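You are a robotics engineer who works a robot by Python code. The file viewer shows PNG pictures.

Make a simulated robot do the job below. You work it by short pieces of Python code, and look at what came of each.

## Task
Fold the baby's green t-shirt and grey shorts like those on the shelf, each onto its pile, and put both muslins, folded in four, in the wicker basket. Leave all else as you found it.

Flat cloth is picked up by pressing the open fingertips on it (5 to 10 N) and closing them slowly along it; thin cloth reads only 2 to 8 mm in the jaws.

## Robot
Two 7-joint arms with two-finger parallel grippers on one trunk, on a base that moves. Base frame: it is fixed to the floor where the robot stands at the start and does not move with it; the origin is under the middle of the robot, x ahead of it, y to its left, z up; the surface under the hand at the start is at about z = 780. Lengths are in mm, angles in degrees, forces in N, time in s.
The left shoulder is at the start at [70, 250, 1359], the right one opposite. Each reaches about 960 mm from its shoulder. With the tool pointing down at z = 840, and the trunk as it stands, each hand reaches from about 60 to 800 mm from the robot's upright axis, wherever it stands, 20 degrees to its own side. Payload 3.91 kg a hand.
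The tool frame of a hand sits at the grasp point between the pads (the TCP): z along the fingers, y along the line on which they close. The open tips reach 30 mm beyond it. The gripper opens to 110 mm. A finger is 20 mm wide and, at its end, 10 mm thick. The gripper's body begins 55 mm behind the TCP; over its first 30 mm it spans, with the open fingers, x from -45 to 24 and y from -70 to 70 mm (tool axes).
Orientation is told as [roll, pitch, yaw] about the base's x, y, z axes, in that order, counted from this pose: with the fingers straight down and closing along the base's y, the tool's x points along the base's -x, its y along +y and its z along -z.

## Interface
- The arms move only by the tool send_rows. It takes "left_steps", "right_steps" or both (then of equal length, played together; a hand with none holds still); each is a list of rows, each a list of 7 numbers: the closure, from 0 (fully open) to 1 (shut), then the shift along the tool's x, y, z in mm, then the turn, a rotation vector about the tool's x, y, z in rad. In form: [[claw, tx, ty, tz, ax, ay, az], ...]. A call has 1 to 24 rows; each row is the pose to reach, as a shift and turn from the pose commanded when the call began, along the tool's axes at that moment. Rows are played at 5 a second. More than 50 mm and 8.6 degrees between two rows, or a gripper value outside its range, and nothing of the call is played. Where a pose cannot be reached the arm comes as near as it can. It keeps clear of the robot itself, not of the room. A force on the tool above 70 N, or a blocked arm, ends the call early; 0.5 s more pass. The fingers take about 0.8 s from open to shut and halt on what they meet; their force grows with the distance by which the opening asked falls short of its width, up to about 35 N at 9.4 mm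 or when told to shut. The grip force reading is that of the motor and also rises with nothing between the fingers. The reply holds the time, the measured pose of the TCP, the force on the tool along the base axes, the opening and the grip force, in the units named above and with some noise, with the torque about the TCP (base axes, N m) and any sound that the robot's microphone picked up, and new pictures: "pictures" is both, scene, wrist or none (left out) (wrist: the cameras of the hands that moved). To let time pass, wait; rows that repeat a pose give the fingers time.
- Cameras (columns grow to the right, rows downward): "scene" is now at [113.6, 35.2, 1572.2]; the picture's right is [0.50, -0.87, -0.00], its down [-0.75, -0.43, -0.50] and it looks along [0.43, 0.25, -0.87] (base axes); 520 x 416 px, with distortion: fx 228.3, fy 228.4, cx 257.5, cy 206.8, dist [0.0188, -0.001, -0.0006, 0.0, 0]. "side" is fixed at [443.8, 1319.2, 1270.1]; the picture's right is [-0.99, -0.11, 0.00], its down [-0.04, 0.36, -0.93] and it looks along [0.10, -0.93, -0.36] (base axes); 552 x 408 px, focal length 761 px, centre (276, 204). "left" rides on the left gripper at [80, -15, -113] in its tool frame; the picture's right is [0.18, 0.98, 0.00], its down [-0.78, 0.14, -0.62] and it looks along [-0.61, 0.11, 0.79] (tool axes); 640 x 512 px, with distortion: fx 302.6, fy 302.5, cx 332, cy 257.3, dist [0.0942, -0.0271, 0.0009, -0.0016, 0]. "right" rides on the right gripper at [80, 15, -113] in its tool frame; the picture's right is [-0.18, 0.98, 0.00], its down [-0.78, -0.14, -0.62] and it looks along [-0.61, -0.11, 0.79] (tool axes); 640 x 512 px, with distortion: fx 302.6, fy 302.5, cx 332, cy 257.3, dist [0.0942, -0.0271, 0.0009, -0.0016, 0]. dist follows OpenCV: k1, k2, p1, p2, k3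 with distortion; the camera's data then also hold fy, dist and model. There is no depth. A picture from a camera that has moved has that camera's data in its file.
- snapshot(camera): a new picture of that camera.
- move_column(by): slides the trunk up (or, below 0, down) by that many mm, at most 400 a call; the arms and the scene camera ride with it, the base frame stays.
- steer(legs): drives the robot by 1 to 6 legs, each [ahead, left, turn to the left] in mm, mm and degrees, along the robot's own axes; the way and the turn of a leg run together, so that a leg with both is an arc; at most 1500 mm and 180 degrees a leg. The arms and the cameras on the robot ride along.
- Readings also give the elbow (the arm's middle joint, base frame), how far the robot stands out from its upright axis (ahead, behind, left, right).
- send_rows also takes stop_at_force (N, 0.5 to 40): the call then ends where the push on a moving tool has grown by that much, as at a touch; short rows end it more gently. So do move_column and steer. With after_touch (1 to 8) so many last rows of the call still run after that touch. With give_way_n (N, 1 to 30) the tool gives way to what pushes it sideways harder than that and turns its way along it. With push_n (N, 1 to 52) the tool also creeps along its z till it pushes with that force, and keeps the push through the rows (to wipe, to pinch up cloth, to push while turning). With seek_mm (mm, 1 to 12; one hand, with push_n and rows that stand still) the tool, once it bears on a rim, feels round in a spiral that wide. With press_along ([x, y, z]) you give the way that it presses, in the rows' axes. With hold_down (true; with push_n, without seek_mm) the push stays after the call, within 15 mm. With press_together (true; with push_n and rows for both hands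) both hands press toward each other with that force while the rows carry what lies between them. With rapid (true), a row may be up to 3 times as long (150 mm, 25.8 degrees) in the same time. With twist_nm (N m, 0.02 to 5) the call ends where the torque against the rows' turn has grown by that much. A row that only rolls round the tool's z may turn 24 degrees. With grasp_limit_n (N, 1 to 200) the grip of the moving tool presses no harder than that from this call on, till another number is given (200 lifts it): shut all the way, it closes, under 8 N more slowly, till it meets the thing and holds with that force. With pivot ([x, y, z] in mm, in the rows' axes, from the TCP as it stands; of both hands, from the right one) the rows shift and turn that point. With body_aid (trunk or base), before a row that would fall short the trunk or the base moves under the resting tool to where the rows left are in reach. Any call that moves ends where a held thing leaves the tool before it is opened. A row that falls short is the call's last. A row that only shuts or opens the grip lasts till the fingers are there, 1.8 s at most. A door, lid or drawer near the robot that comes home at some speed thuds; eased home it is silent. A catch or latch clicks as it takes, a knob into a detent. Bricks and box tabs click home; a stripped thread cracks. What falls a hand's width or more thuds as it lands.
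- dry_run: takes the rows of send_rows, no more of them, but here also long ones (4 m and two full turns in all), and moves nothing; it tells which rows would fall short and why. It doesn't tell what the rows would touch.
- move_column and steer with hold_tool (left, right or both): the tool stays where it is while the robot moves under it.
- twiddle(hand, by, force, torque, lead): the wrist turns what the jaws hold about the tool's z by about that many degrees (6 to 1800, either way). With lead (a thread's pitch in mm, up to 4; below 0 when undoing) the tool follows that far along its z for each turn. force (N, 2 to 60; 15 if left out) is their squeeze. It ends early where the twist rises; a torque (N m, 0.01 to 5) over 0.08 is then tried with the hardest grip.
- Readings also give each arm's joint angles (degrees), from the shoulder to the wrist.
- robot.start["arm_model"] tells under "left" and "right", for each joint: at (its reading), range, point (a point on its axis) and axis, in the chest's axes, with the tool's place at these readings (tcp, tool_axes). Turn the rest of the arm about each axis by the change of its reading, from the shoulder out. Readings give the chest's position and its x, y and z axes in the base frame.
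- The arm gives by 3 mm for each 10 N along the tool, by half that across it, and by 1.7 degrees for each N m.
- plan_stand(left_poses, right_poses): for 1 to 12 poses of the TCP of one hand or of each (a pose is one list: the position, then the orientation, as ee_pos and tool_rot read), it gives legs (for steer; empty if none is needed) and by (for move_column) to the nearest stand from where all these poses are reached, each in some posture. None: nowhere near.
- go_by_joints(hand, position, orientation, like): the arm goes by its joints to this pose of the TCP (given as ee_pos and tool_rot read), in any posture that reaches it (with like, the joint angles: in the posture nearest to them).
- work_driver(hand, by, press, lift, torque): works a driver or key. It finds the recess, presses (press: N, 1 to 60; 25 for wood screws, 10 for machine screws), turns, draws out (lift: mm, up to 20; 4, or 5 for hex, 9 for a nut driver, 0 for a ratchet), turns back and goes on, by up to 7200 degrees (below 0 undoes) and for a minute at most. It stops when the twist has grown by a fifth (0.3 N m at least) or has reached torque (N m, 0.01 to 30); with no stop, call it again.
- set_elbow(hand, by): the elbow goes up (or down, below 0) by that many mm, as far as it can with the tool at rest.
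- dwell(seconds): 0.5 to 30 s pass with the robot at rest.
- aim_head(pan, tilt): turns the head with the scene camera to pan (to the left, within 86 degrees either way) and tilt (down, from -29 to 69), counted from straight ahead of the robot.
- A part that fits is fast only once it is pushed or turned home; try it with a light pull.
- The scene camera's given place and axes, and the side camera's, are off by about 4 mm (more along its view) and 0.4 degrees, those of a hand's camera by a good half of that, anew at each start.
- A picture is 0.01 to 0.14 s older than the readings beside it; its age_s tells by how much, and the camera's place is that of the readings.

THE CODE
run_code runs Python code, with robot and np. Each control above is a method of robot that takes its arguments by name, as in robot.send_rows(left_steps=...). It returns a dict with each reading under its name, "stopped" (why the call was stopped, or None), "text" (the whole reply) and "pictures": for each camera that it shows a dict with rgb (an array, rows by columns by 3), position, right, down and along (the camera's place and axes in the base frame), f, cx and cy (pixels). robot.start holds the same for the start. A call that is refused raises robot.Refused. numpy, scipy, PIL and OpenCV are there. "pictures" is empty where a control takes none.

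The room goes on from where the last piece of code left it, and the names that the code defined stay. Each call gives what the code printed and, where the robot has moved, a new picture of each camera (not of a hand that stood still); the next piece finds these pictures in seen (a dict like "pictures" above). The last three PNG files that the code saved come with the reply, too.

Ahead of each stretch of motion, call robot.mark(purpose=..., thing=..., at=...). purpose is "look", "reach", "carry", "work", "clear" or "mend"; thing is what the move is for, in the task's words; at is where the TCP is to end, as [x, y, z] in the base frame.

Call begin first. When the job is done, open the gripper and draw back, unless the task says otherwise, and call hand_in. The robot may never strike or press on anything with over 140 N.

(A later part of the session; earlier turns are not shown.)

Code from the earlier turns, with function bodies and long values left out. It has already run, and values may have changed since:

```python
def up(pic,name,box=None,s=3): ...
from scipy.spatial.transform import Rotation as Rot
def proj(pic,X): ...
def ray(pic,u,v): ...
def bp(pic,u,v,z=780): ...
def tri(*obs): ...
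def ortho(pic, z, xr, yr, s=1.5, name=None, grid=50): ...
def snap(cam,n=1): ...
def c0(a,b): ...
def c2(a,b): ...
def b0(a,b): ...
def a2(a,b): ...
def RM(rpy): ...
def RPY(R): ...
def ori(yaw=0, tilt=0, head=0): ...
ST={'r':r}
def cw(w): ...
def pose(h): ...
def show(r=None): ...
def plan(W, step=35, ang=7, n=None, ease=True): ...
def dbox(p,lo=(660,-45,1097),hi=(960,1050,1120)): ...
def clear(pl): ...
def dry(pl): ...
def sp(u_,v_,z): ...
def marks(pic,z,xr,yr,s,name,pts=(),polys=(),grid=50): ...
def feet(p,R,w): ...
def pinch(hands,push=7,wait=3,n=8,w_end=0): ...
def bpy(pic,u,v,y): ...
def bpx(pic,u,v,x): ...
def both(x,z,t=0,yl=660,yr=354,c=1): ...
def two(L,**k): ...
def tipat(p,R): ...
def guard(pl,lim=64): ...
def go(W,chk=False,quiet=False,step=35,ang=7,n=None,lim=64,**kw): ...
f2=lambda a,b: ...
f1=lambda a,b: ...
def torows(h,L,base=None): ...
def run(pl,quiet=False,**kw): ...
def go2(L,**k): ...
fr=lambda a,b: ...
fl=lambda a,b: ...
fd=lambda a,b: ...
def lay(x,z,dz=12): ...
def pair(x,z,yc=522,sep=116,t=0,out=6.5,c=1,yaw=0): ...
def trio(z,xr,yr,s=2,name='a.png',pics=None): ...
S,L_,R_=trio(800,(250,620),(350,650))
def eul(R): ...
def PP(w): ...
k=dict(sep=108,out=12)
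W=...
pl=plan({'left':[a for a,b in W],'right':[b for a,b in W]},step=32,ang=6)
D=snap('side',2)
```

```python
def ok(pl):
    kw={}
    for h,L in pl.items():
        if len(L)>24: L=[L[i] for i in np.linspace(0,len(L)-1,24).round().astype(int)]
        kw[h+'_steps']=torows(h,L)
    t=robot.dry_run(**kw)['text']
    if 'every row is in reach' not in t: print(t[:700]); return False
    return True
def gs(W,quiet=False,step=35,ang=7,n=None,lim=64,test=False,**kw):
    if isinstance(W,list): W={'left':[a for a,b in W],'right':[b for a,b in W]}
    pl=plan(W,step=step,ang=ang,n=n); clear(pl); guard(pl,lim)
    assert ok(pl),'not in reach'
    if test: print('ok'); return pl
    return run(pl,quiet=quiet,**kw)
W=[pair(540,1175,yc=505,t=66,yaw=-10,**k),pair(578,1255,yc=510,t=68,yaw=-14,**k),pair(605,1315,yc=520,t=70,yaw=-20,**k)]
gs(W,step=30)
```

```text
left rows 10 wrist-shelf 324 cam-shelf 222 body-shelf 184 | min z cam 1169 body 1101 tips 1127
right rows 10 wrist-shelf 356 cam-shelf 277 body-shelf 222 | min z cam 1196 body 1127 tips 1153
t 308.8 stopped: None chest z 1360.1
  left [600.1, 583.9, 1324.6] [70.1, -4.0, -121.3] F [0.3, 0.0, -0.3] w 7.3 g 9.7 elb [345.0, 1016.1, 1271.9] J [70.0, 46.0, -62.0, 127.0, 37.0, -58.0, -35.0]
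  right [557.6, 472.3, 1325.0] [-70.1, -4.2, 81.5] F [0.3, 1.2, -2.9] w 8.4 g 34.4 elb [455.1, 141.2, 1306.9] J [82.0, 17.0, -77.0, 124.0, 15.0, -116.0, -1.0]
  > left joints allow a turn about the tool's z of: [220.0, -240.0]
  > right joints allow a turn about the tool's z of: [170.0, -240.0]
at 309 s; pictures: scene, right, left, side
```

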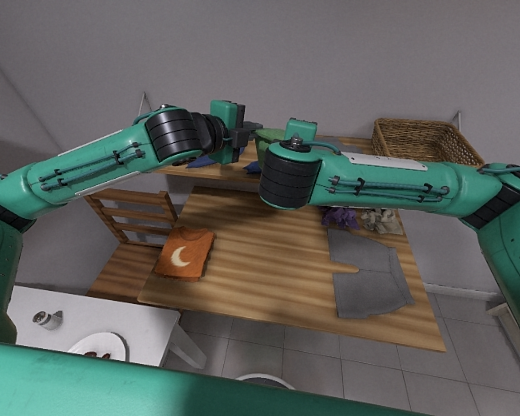

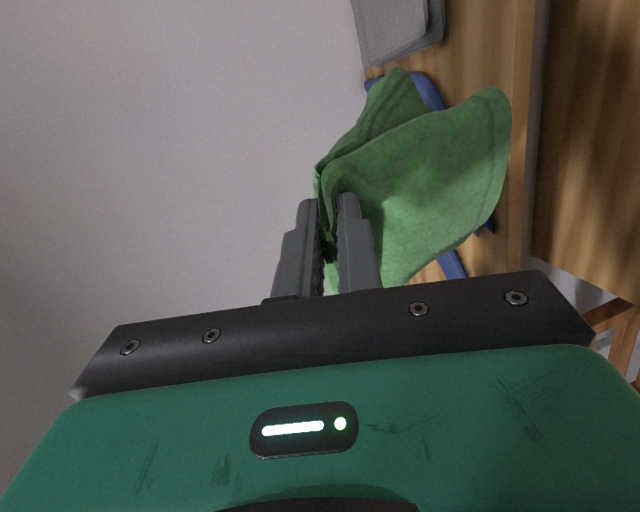

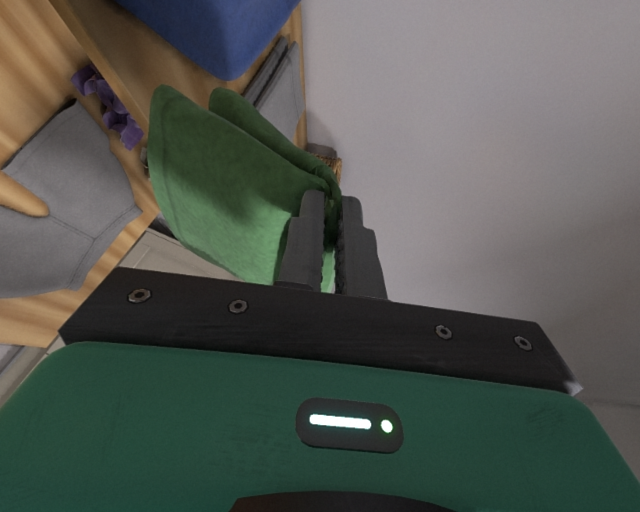

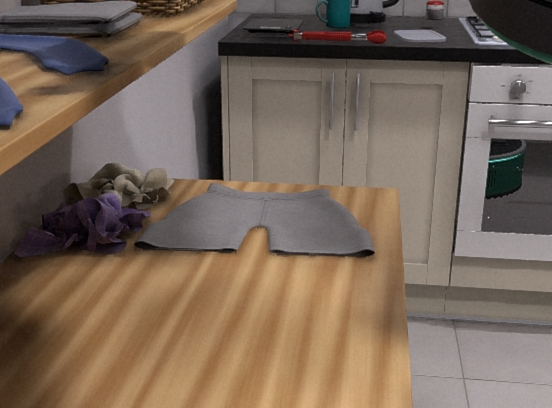

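```python
print([l for l in robot.start['text'].split('\n') if 'stands' in l])
for z in (200,300): print(z,bp(seen['scene'],265,374,z).round(),bp(seen['scene'],240,377,z).round(),bp(seen['scene'],293,386,z).round())
trio(260,(-50,500),(150,850),s=0.85,pics=[S,L_,R_])
```

```text
['stands out: [560.0, 290.0, 640.0, 430.0]']
200 [282. 484. 200.] [253. 603. 200.] [255. 347. 200.]
300 [271. 485. 300.] [245. 596. 300.] [246. 358. 300.]
at 309 s; pictures: a.png
```

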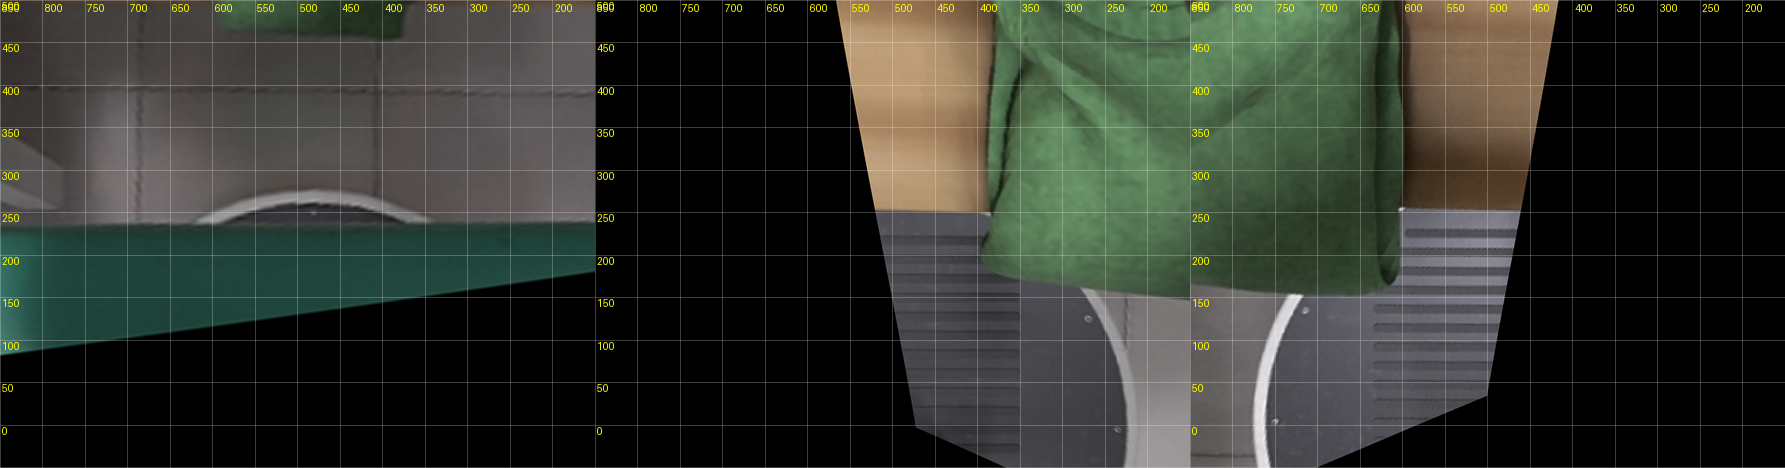

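```python
r=robot.steer(legs=[[55,-12,25]]); ST['r']=r; show(); print([l for l in r['text'].split('\n') if l.startswith('robot x')])
S,L_,R_=trio(1155,(620,960),(780,1100),s=1.9)
up(S,'b.png',None,2)
```

```text
t 312.1 stopped: None chest z 1359.8
  left [561.3, 827.2, 1324.1] [70.1, -4.0, -96.5] F [0.1, -0.4, -0.4] w 7.3 g 10.0 elb [148.1, 1111.9, 1271.9] J [70.0, 46.0, -62.0, 127.0, 37.0, -58.0, -35.0]
  right [569.0, 707.5, 1324.6] [-70.1, -4.3, 106.2] F [-0.1, 1.6, -3.1] w 8.4 g 35.1 elb [615.1, 362.9, 1306.9] J [81.0, 17.0, -77.0, 124.0, 15.0, -116.0, -1.0]
['robot x, y, heading: [53.7, 483.8, 25.0]']
at 313 s; pictures: scene, right, left, side, a.png, b.png
```

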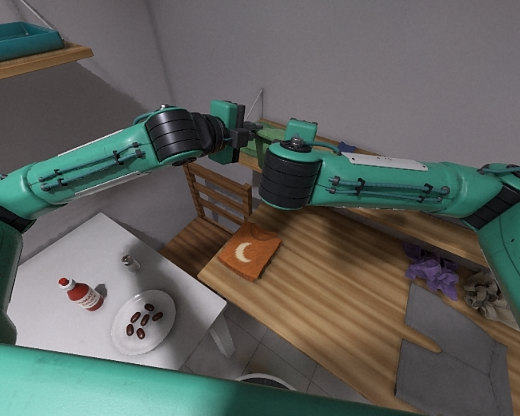

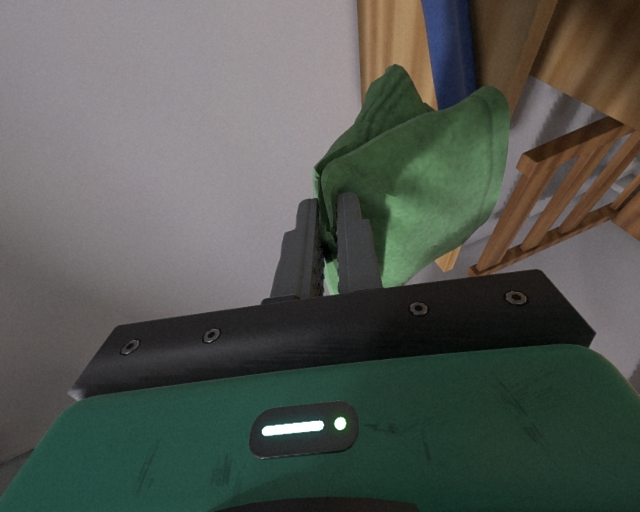

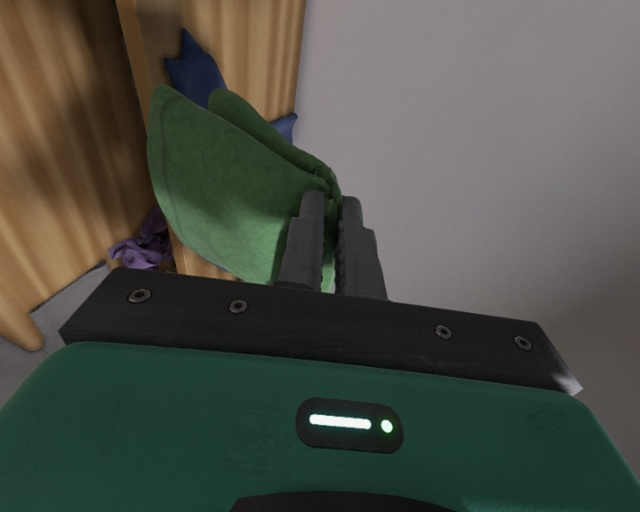

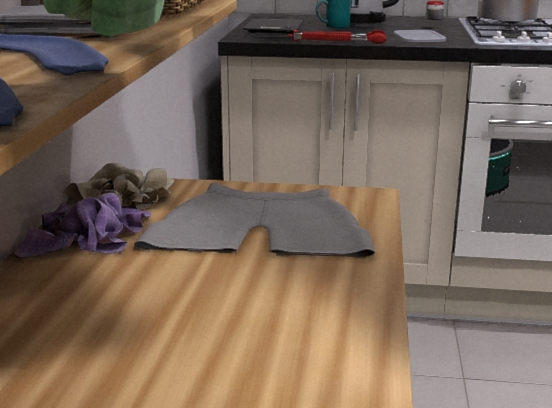

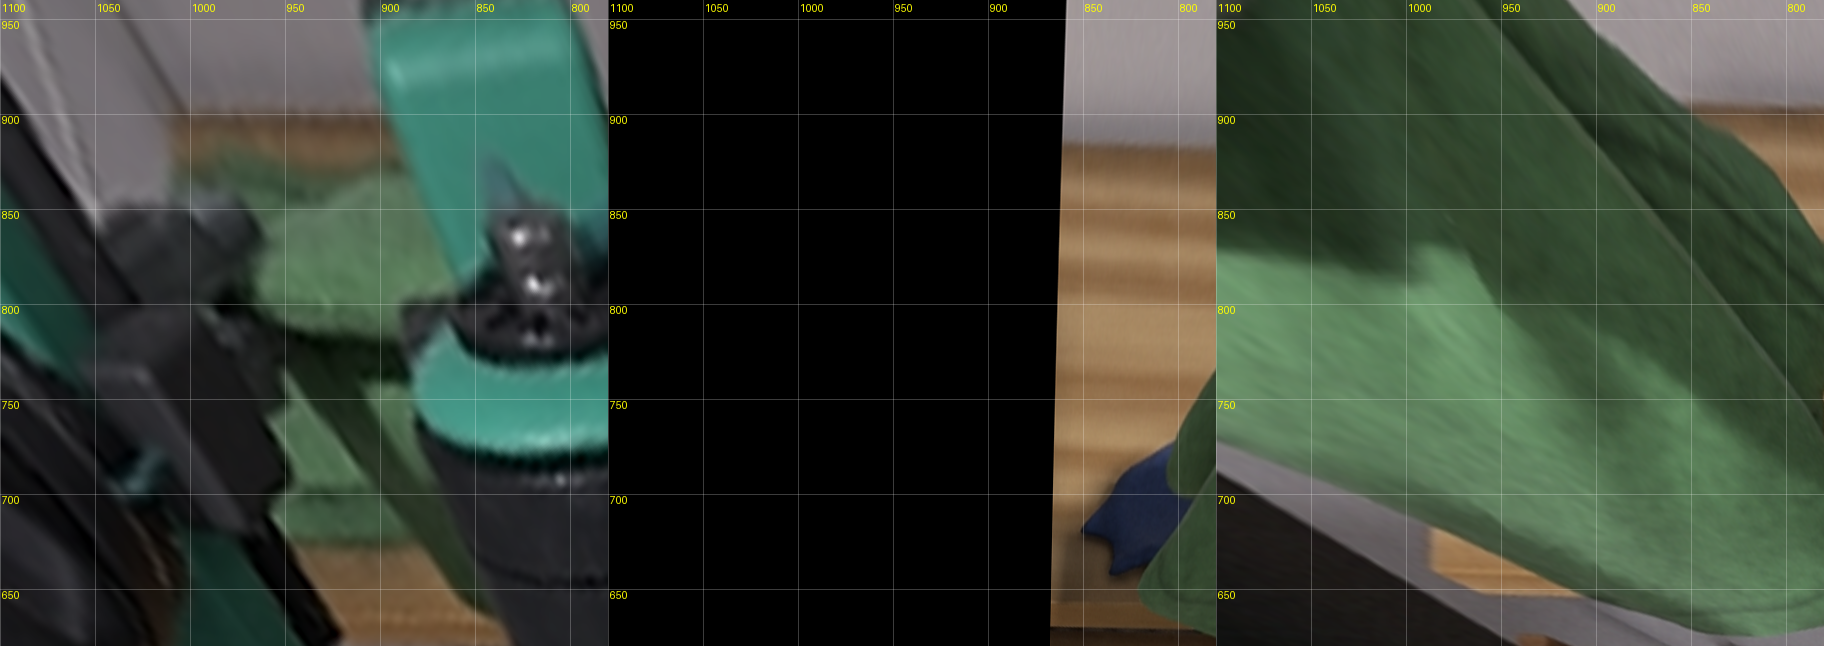

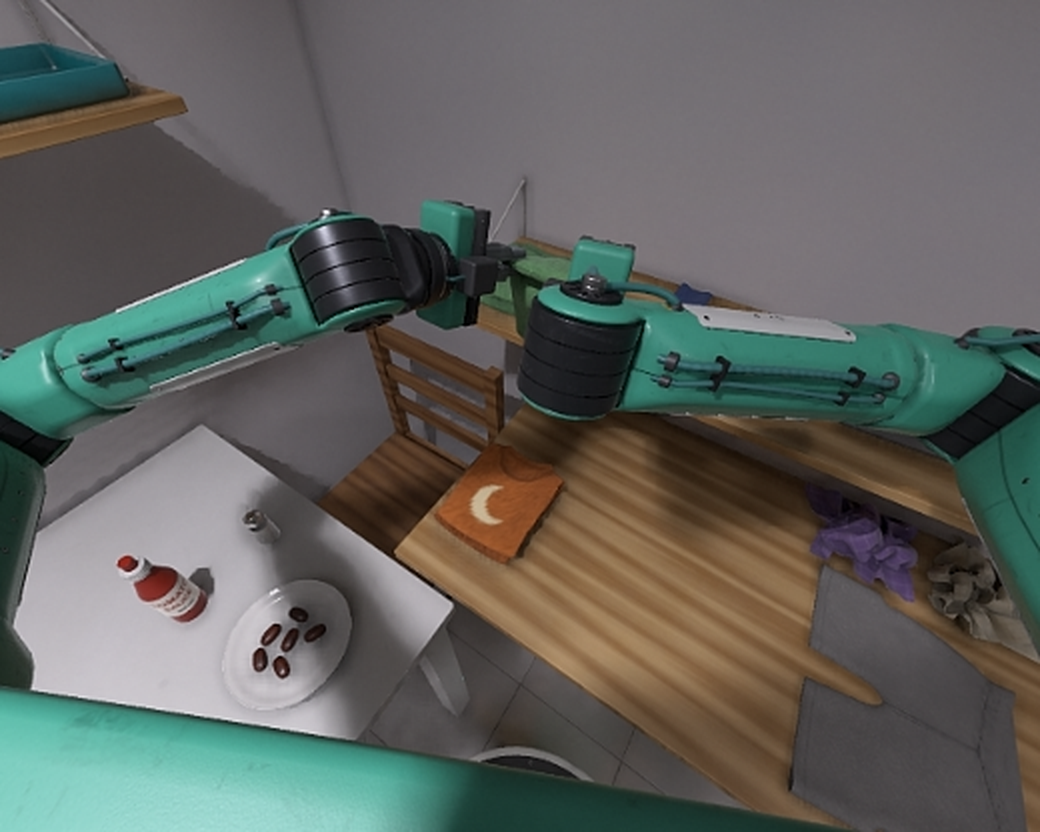

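```python
print('white table far corner',bp(S,101,213,750).round(),bp(S,10,270,750).round())
for y in (1300,1400,1500): print('side shelf corner',bpy(S,93,53,y).round())
W=[pair(720,1322,yc=880,t=70,yaw=2,**k),pair(850,1315,yc=942,t=72,**k),pair(880,1290,yc=947,t=72,**k)]
W2=W+[pair(880,1272,yc=947,t=72,**k),pair(845,1256,yc=947,t=70,**k),pair(805,1232,yc=947,t=68,**k),pair(770,1200,yc=947,t=66,**k),pair(751,1177,yc=947,t=64,**k)]
pl=gs(W2,test=True)
```

```text
white table far corner [ 367. 1568.  750.] [   7. 1592.  750.]
side shelf corner [ 534. 1300. 1404.]
side shelf corner [ 582. 1400. 1379.]
side shelf corner [ 630. 1500. 1354.]
left rows 17 wrist-shelf 183 cam-shelf 117 body-shelf 30 | min z cam 1218 body 1148 tips 1167
right rows 17 wrist-shelf 183 cam-shelf 101 body-shelf 30 | min z cam 1218 body 1148 tips 1167
ok
at 313 s; pictures: scene, side
```

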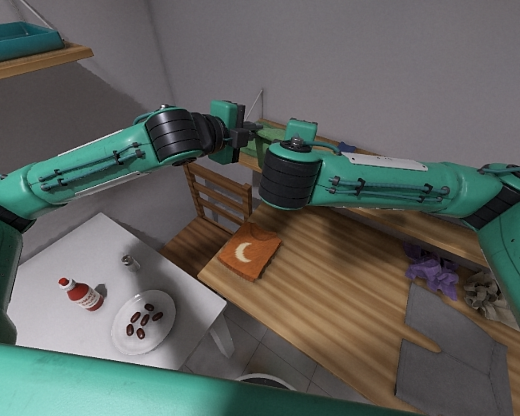

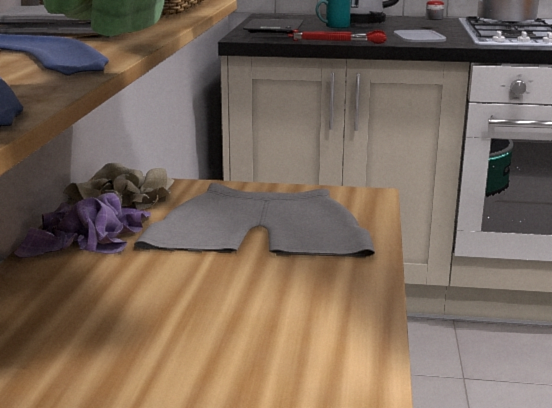

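```python
gs(W,step=32)
S,L_,R_=trio(1157,(620,960),(780,1100),s=1.9)
up(S,'b.png',(180,60,360,200),5)
```

```text
left rows 13 wrist-shelf 236 cam-shelf 203 body-shelf 128 | min z cam 1314 body 1248 tips 1280
right rows 13 wrist-shelf 236 cam-shelf 194 body-shelf 128 | min z cam 1314 body 1248 tips 1280
t 316.3 stopped: None chest z 1360.5
  left [852.6, 1007.1, 1299.0] [72.1, -3.7, -101.4] F [0.3, -0.1, -0.7] w 7.3 g 10.3 elb [306.1, 1011.9, 1297.9] J [79.0, 20.0, -61.0, 48.0, 91.0, -32.0, -114.0]
  right [852.9, 887.1, 1299.6] [-72.4, -3.8, 101.3] F [-0.3, 1.1, -3.1] w 8.4 g 35.0 elb [571.1, 487.9, 1327.0] J [85.0, -2.0, -78.0, 52.0, 10.0, -68.0, -10.0]
  > left joints allow a turn about the tool's z of: [50.0, -290.0]
  > right joints allow a turn about the tool's z of: [210.0, -190.0]
at 317 s; pictures: scene, right, left, side, a.png, b.png
```

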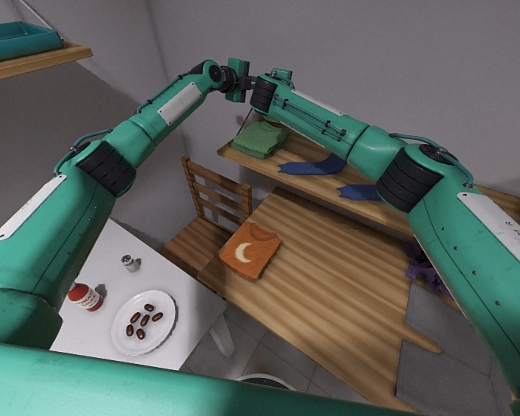

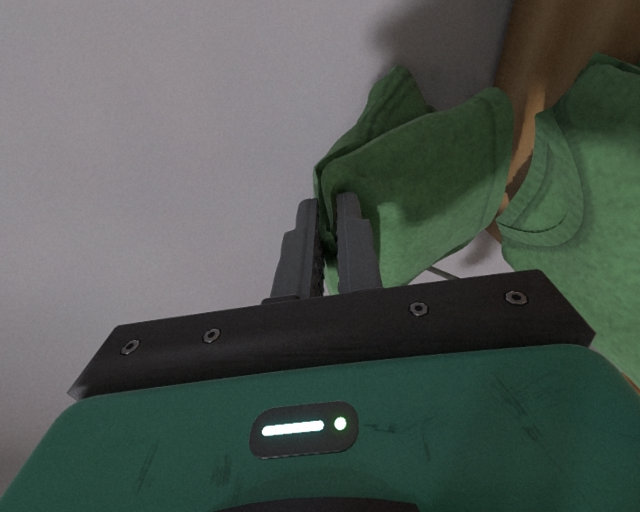

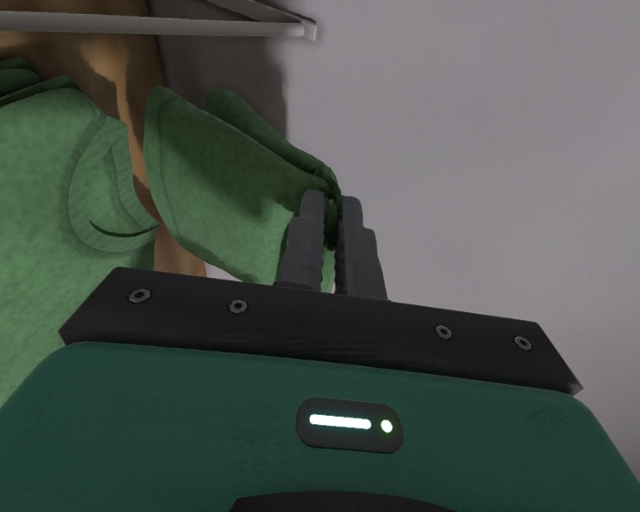

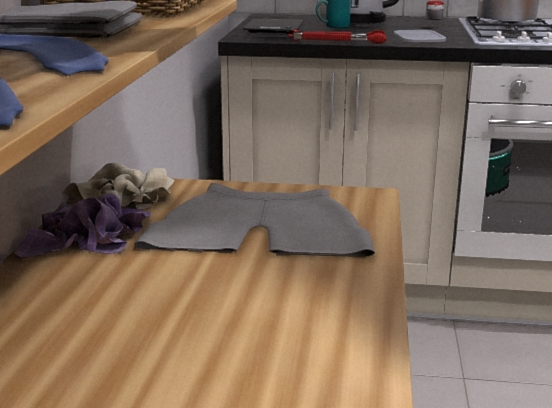

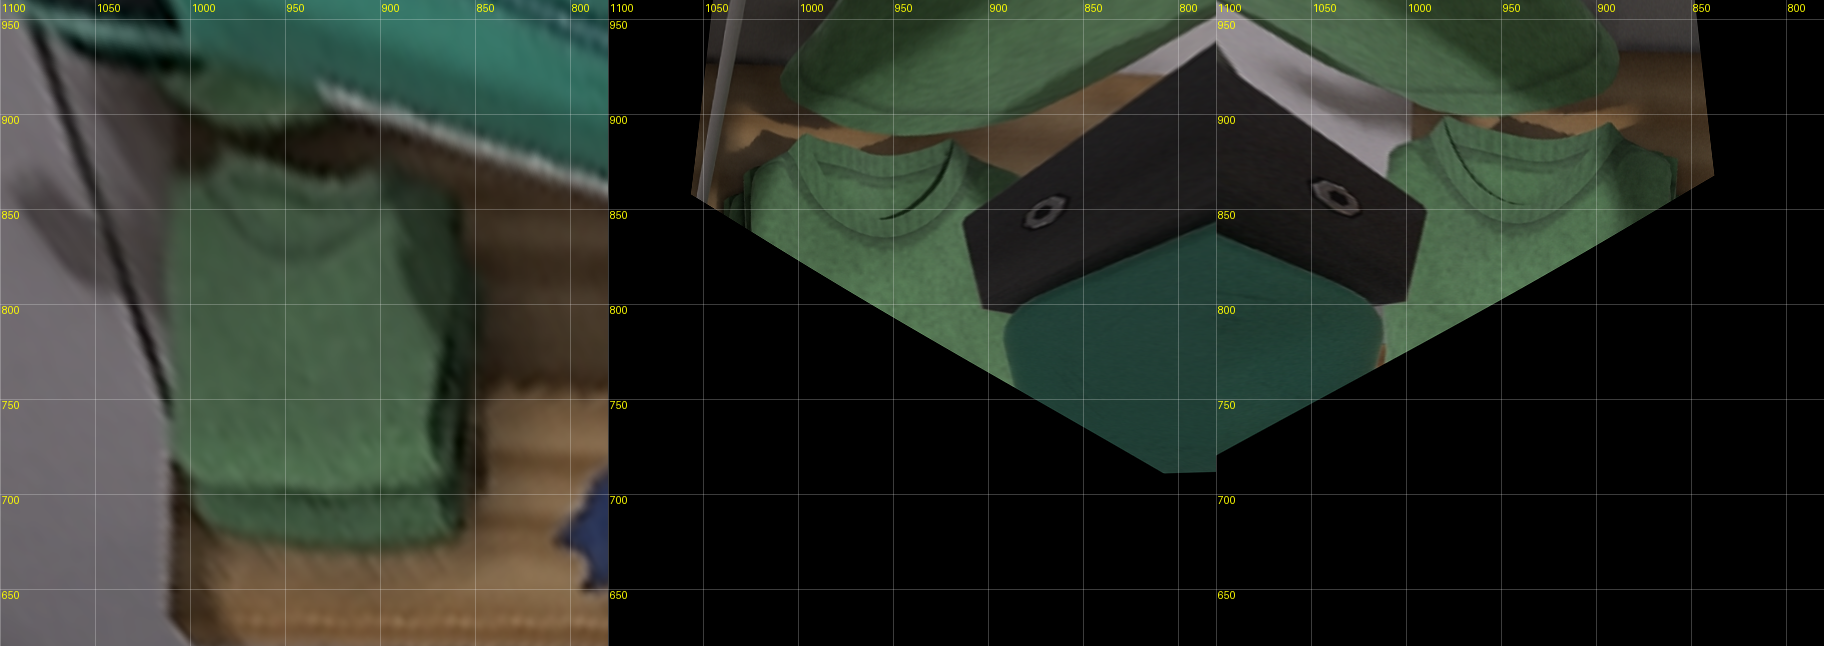

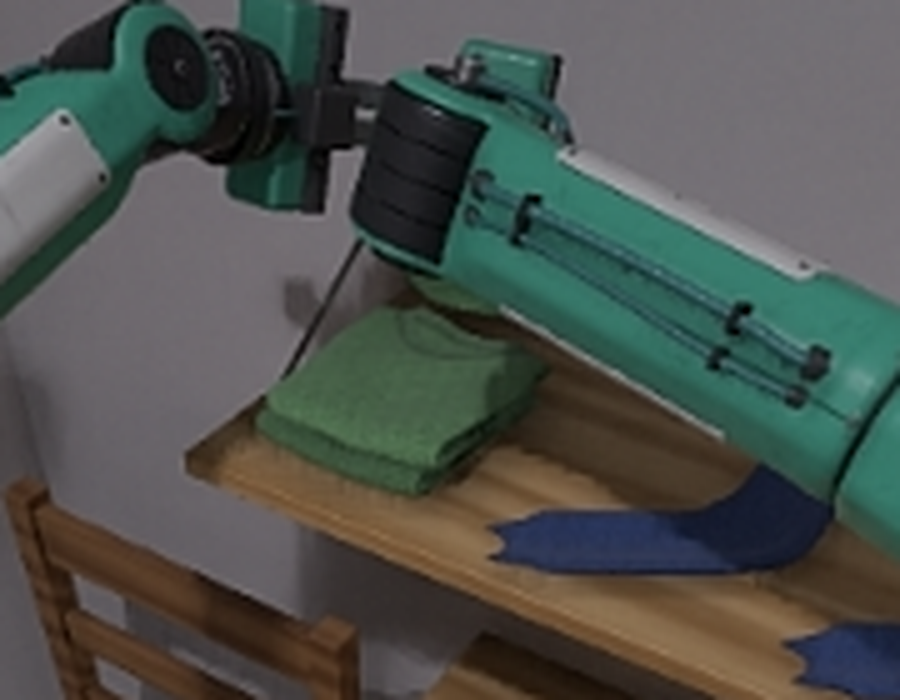

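```python
W=[pair(874,1275,yc=947,t=72,**k),pair(842,1257,yc=947,t=70,**k),pair(803,1232,yc=947,t=68,**k),pair(769,1200,yc=947,t=66,**k),pair(751,1177,yc=947,t=64,**k)]
gs(W,step=16)
S,L_,R_=trio(1170,(620,960),(780,1100),s=1.9)
up(S,'b.png',(180,60,360,200),5)
```

```text
left rows 12 wrist-shelf 183 cam-shelf 117 body-shelf 30 | min z cam 1218 body 1148 tips 1167
right rows 12 wrist-shelf 183 cam-shelf 101 body-shelf 30 | min z cam 1218 body 1148 tips 1167
t 319.4 stopped: None chest z 1359.3
  left [724.3, 1006.8, 1189.1] [64.8, -5.1, -100.8] F [0.5, -0.1, 0.1] w 7.3 g 9.6 elb [184.8, 1091.1, 1252.1] J [69.0, 40.0, -68.0, 79.0, 78.0, -29.0, -90.0]
  right [725.2, 885.9, 1189.5] [-64.7, -5.1, 101.0] F [0.0, 1.7, -2.1] w 8.4 g 34.2 elb [566.1, 472.0, 1256.9] J [75.0, -0.0, -81.0, 72.0, 8.0, -84.0, -1.0]
  > left joints allow a turn about the tool's z of: [80.0, -310.0]
  > right joints allow a turn about the tool's z of: [180.0, -210.0]
at 320 s; pictures: scene, right, left, side, a.png, b.png
```

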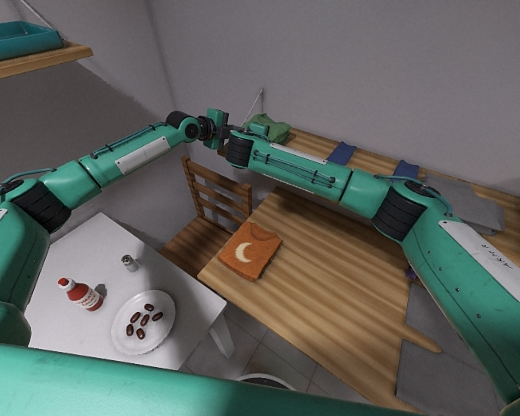

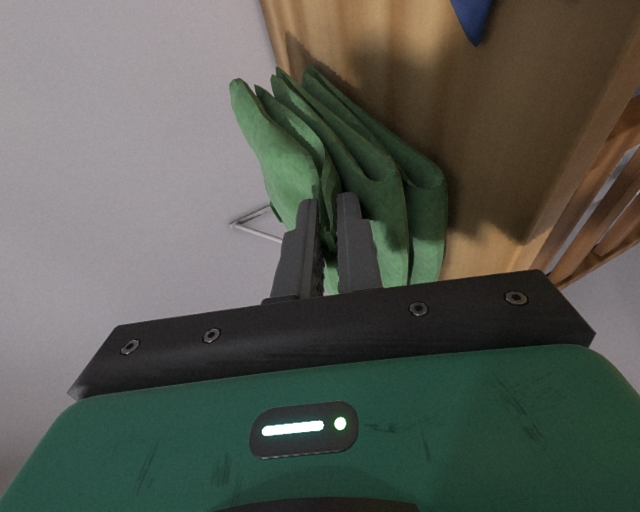

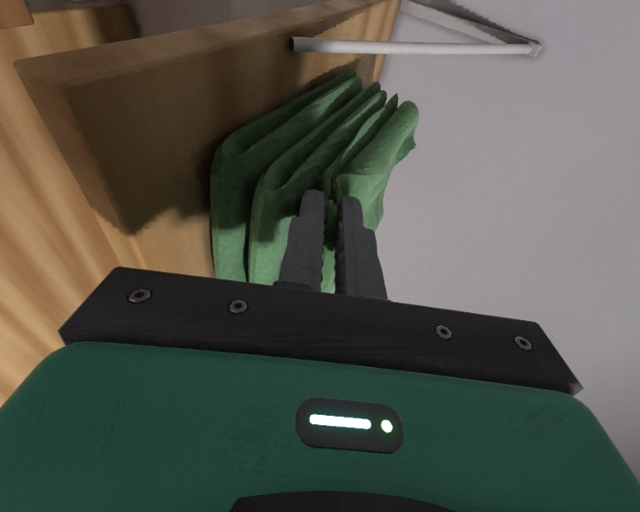

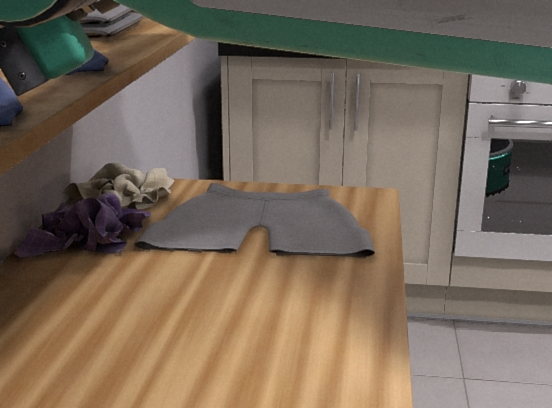

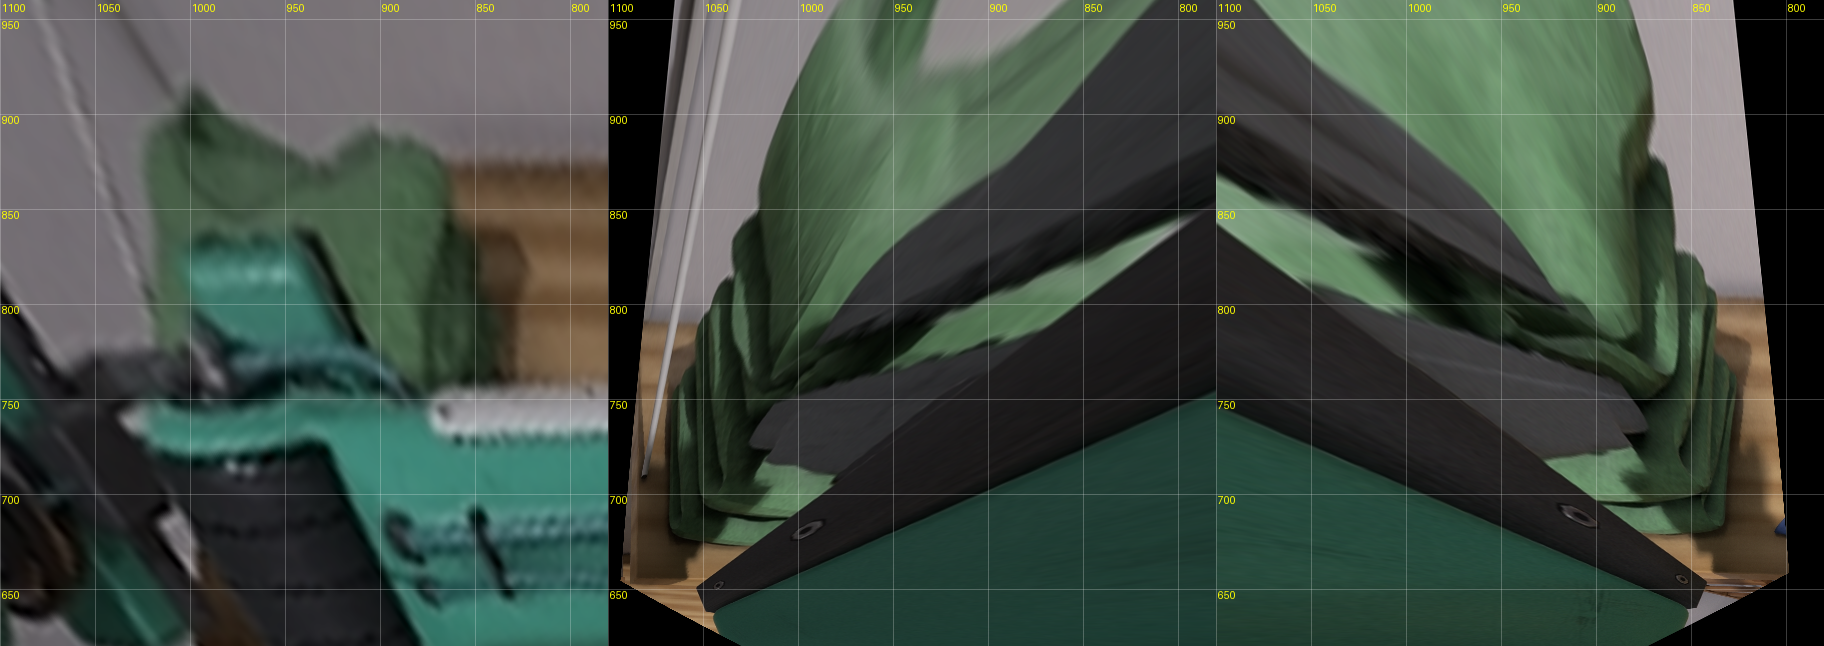

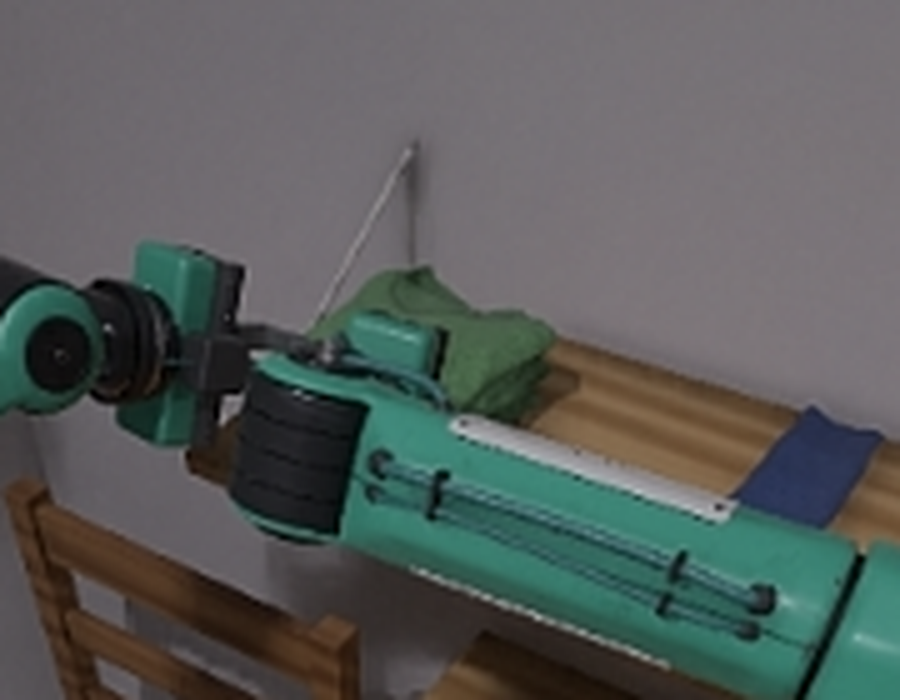

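```python
robot.mark(purpose="clear",thing="green t-shirt",at=[600,1005,1250])
c24=cw(24)
W=[pair(750,1185,yc=947,t=66,c=c24,**k),pair(746,1186,yc=947,t=66,c=c24,**k),pair(705,1192,yc=947,t=66,c=c24,**k),pair(625,1235,yc=935,t=62,c=cw(36),sep=130,out=12)]
gs(W,step=16)
S,L_,R_=trio(1175,(620,960),(780,1100),s=1.9)
up(S,'b.png',(180,60,360,200),5)
```

```text
left rows 11 wrist-shelf 185 cam-shelf 119 body-shelf 33 | min z cam 1220 body 1151 tips 1166
right rows 11 wrist-shelf 185 cam-shelf 104 body-shelf 33 | min z cam 1220 body 1151 tips 1166
t 322.4 stopped: None chest z 1359.6
  left [599.3, 1007.0, 1248.7] [62.4, -5.7, -100.9] F [0.5, 0.3, -0.3] w 35.5 g 0.1 elb [76.1, 1134.0, 1288.0] J [70.0, 58.0, -66.0, 103.0, 75.0, -36.0, -78.0]
  right [599.1, 863.8, 1249.0] [-62.5, -5.4, 100.6] F [-0.2, 1.2, -2.4] w 36.5 g 0.1 elb [564.8, 482.1, 1270.1] J [76.0, -2.0, -79.0, 91.0, 12.0, -105.0, 1.0]
  > left joints allow a turn about the tool's z of: [100.0, -300.0]
  > right joints allow a turn about the tool's z of: [140.0, -210.0]
at 322 s; pictures: scene, right, left, side, a.png, b.png
```

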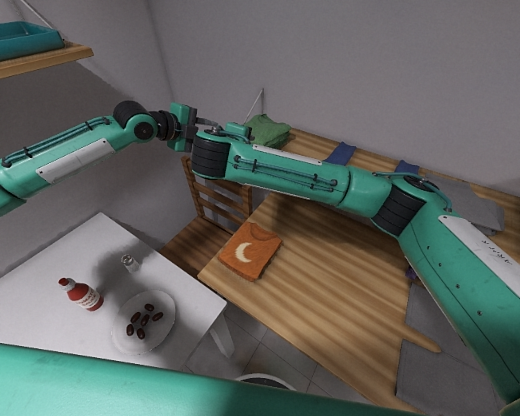

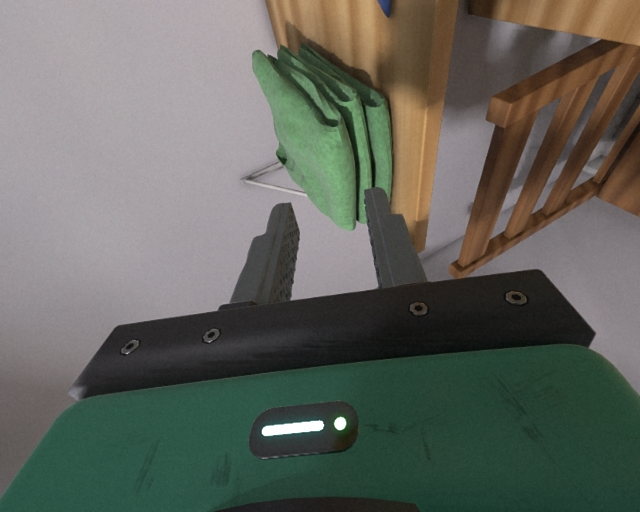

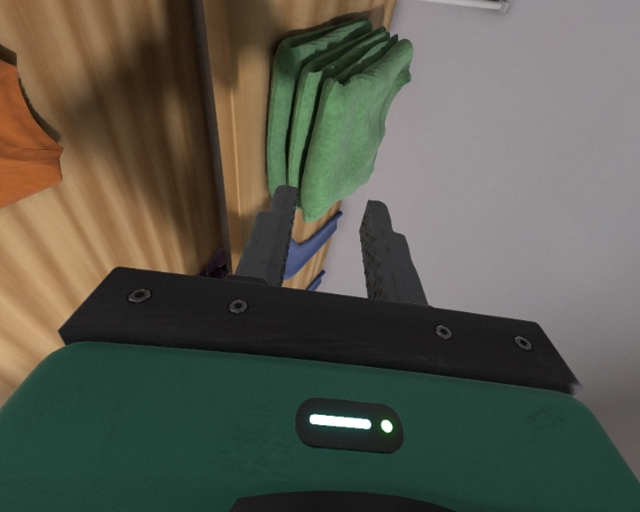

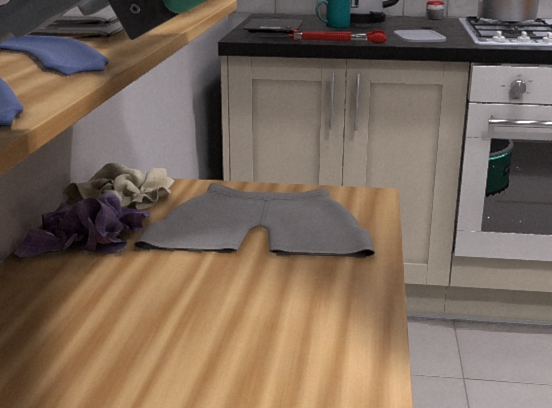

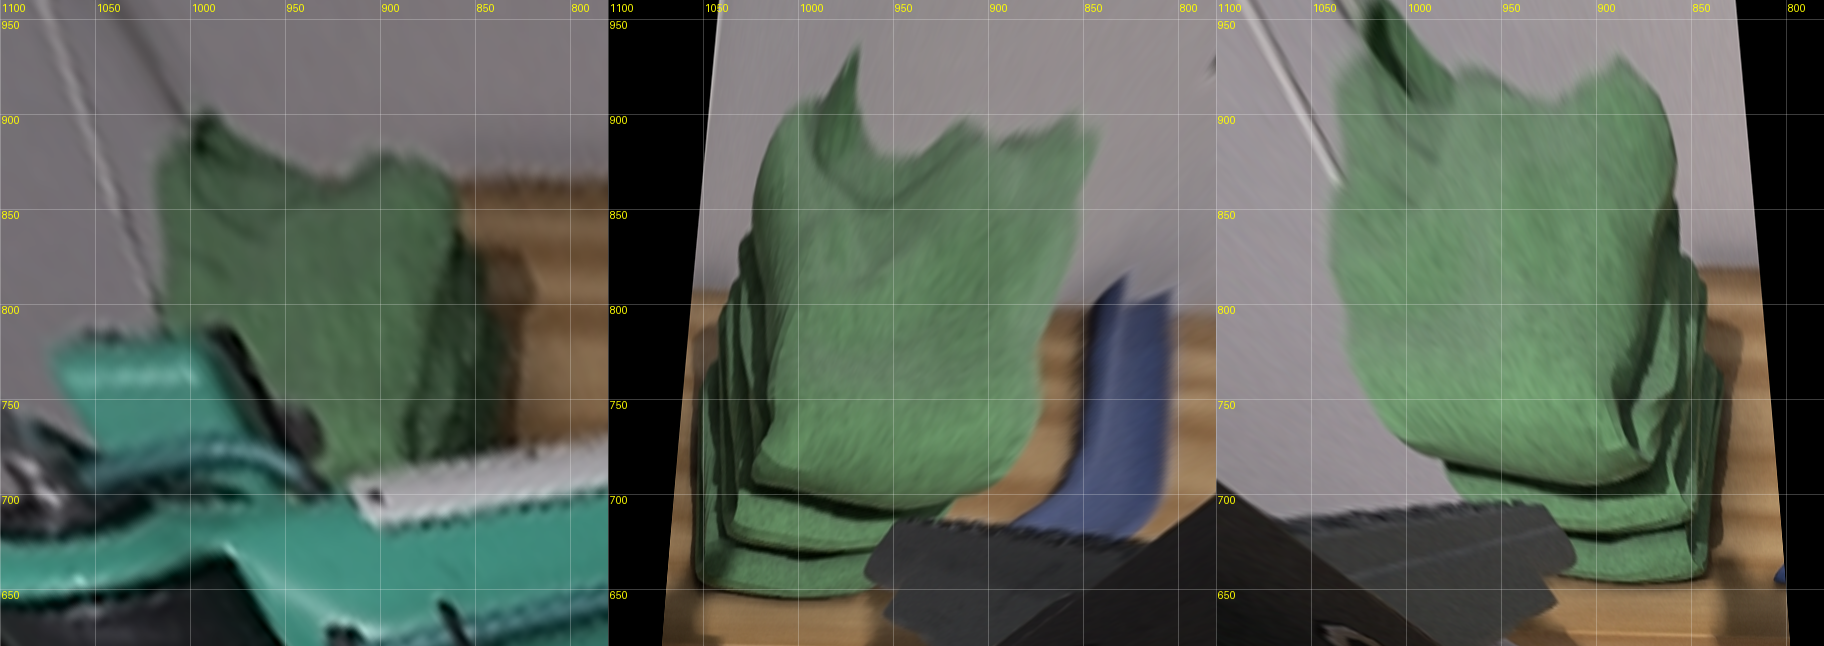

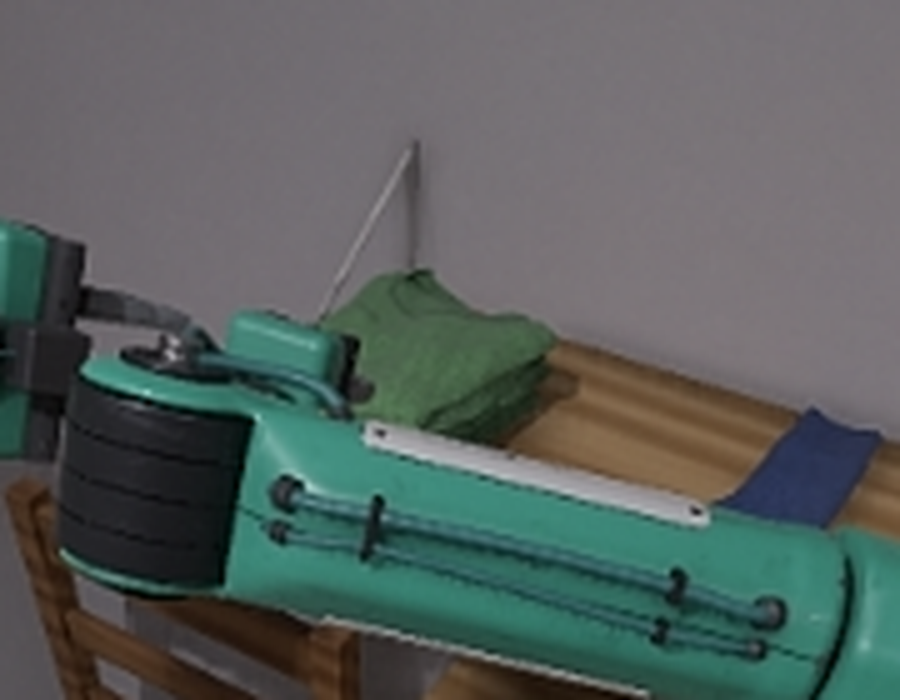

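```python
print([(j['range']) for j in robot.start['arm_model']['left']['joints']] if 'joints' in robot.start['arm_model']['left'] else robot.start['arm_model']['left'])
c40=cw(40)
Wl=[([540,900,1230],ori(-60,40,0),c40),([480,770,1110],ori(10,15,0),c40),([425,650,960],ori(88,0,0),c40)]
Wr=[([560,720,1230],ori(95,40,15),c40),([545,560,1110],ori(105,18,15),c40),([555,425,960],ori(115,6,15),c40)]
pl=gs({'left':Wl,'right':Wr},test=True,step=42,ang=8)
```

```text
{'at': [18.52, 51.21, -23.7, 105.09, 54.28, -98.59, 26.78], 'range': [[-66.0, 170.0], [-23.0, 147.0], [-147.0, 147.0], [2.0, 144.0], [-164.0, 164.0], [-115.0, 115.0], [-172.0, 172.0]], 'point': [[65.5, 172.7, 0.8], [65.5, 248.3, 0.9], [89.6, 341.9, -70.2], [165.2, 555.4, -236.2], [278.6, 516.3, -229.8], [500.5, 404.0, -191.8], [500.7, 404.2, -246.8]], 'axis': [[0.0, -1.0, -0.0012], [0.9472, -0.0004, 0.3207], [-0.2009, -0.7802, 0.5924], [-0.1518, -0.5726, -0.8056], [-0.8821, 0.4462, -0.1509], [-0.4506, -0.8927, -0.0053], [-0.0037, -0.0041, 1.0]], 'slides': [False, False, False, False, False, False, False], 'tcp': [501.2, 404.8, -381.8], 'tool_axes': [[-1.0, 0.0, -0.0037], [0.0, 1.0, 0.0041], [0.0037, 0.0041, -1.0]]}
left rows 26 wrist-shelf 237 cam-shelf 224 body-shelf 133 | min z cam 1073 body 1015 tips 930
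right rows 26 wrist-shelf 128 cam-shelf 99 body-shelf 45 | min z cam 1072 body 1007 tips 927
left hand would fall short: row 23, 24 (row 23: joint 7 at its end (1 is at the shoulder); short by 2.0 mm and 33.0 degrees; another posture of the arm reaches the last pose; with body_aid the robot looks for a place from which the rows are in reach)
Traceback (most recent call last):
  File "code87", line 5, in <module>
    pl=gs({'left':Wl,'right':Wr},test=True,step=42,ang=8)
  File "code80", line 12, in gs
    assert ok(pl),'not in reach'
           ~~^^^^
AssertionError: not in reach
at 322 s; pictures: scene, side
```

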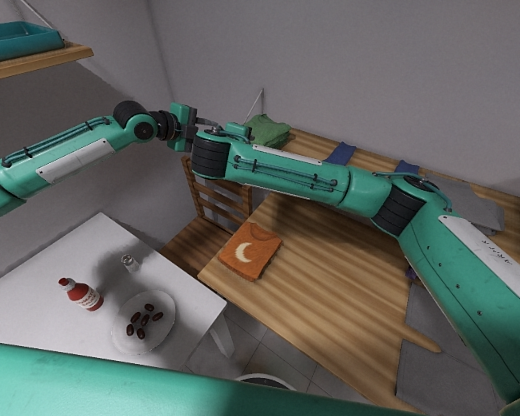

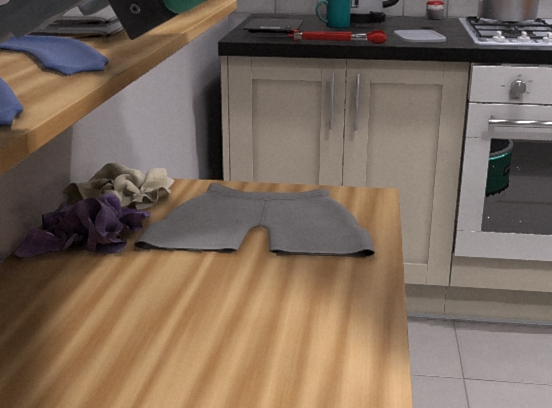

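```python
def base():
    l=[l for l in ST['r']['text'].split('\n') if l.startswith('robot x')][0]
    return np.array(eval(l.split(':')[1]))
def Rz(a): return Rot.from_euler('z',a,degrees=True).as_matrix()
def pre(w,B):
    b=base(); Q=Rz(b[2]-B[2]); p,R,c=w
    return (np.r_[b[:2],0]+Q@(np.array(p,float)-[B[0],B[1],0]),Q@R,c)
B=(0,200,0)
for yaw in (40,50,60,70):
    a=pre(([410,275,960],ori(yaw),c40),B); b=pre(([440,40,960],ori(90,6,0),c40),B)
    Wl=[([520,940,1220],ori(-60,40,0),c40),([450,830,1100],ori(10,15,0),c40),a]
    Wr=[([560,740,1230],ori(95,40,15),c40),([535,610,1110],ori(105,18,15),c40),b]
    pl=plan({'left':Wl,'right':Wr},step=42,ang=8); print(yaw,a[0].round(),b[0].round(),ok(pl))
clear(pl)
```

```text
40 [394. 724. 960.] [520. 524. 960.] True
50 [394. 724. 960.] [520. 524. 960.] True
left hand would fall short: row 24 (row 24: joint 3, 7 at its end (1 is at the shoulder); short by 1.0 mm and 37.0 degrees; another posture of the arm reaches the last pose; with body_aid the robot looks for a place from which the rows are in reach)
60 [394. 724. 960.] [520. 524. 960.] False
left hand would fall short: row 23, 24 (row 23: joint 3, 7 at its end (1 is at the shoulder); short by 2.0 mm and 20.0 degrees; another posture of the arm reaches the last pose; with body_aid the robot looks for a place from which the rows are in reach)
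70 [394. 724. 960.] [520. 524. 960.] False
left rows 27 wrist-shelf 268 cam-shelf 233 body-shelf 163 | min z cam 1073 body 1015 tips 930
right rows 27 wrist-shelf 160 cam-shelf 133 body-shelf 72 | min z cam 1071 body 1007 tips 927
at 322 s; pictures: scene, side
```

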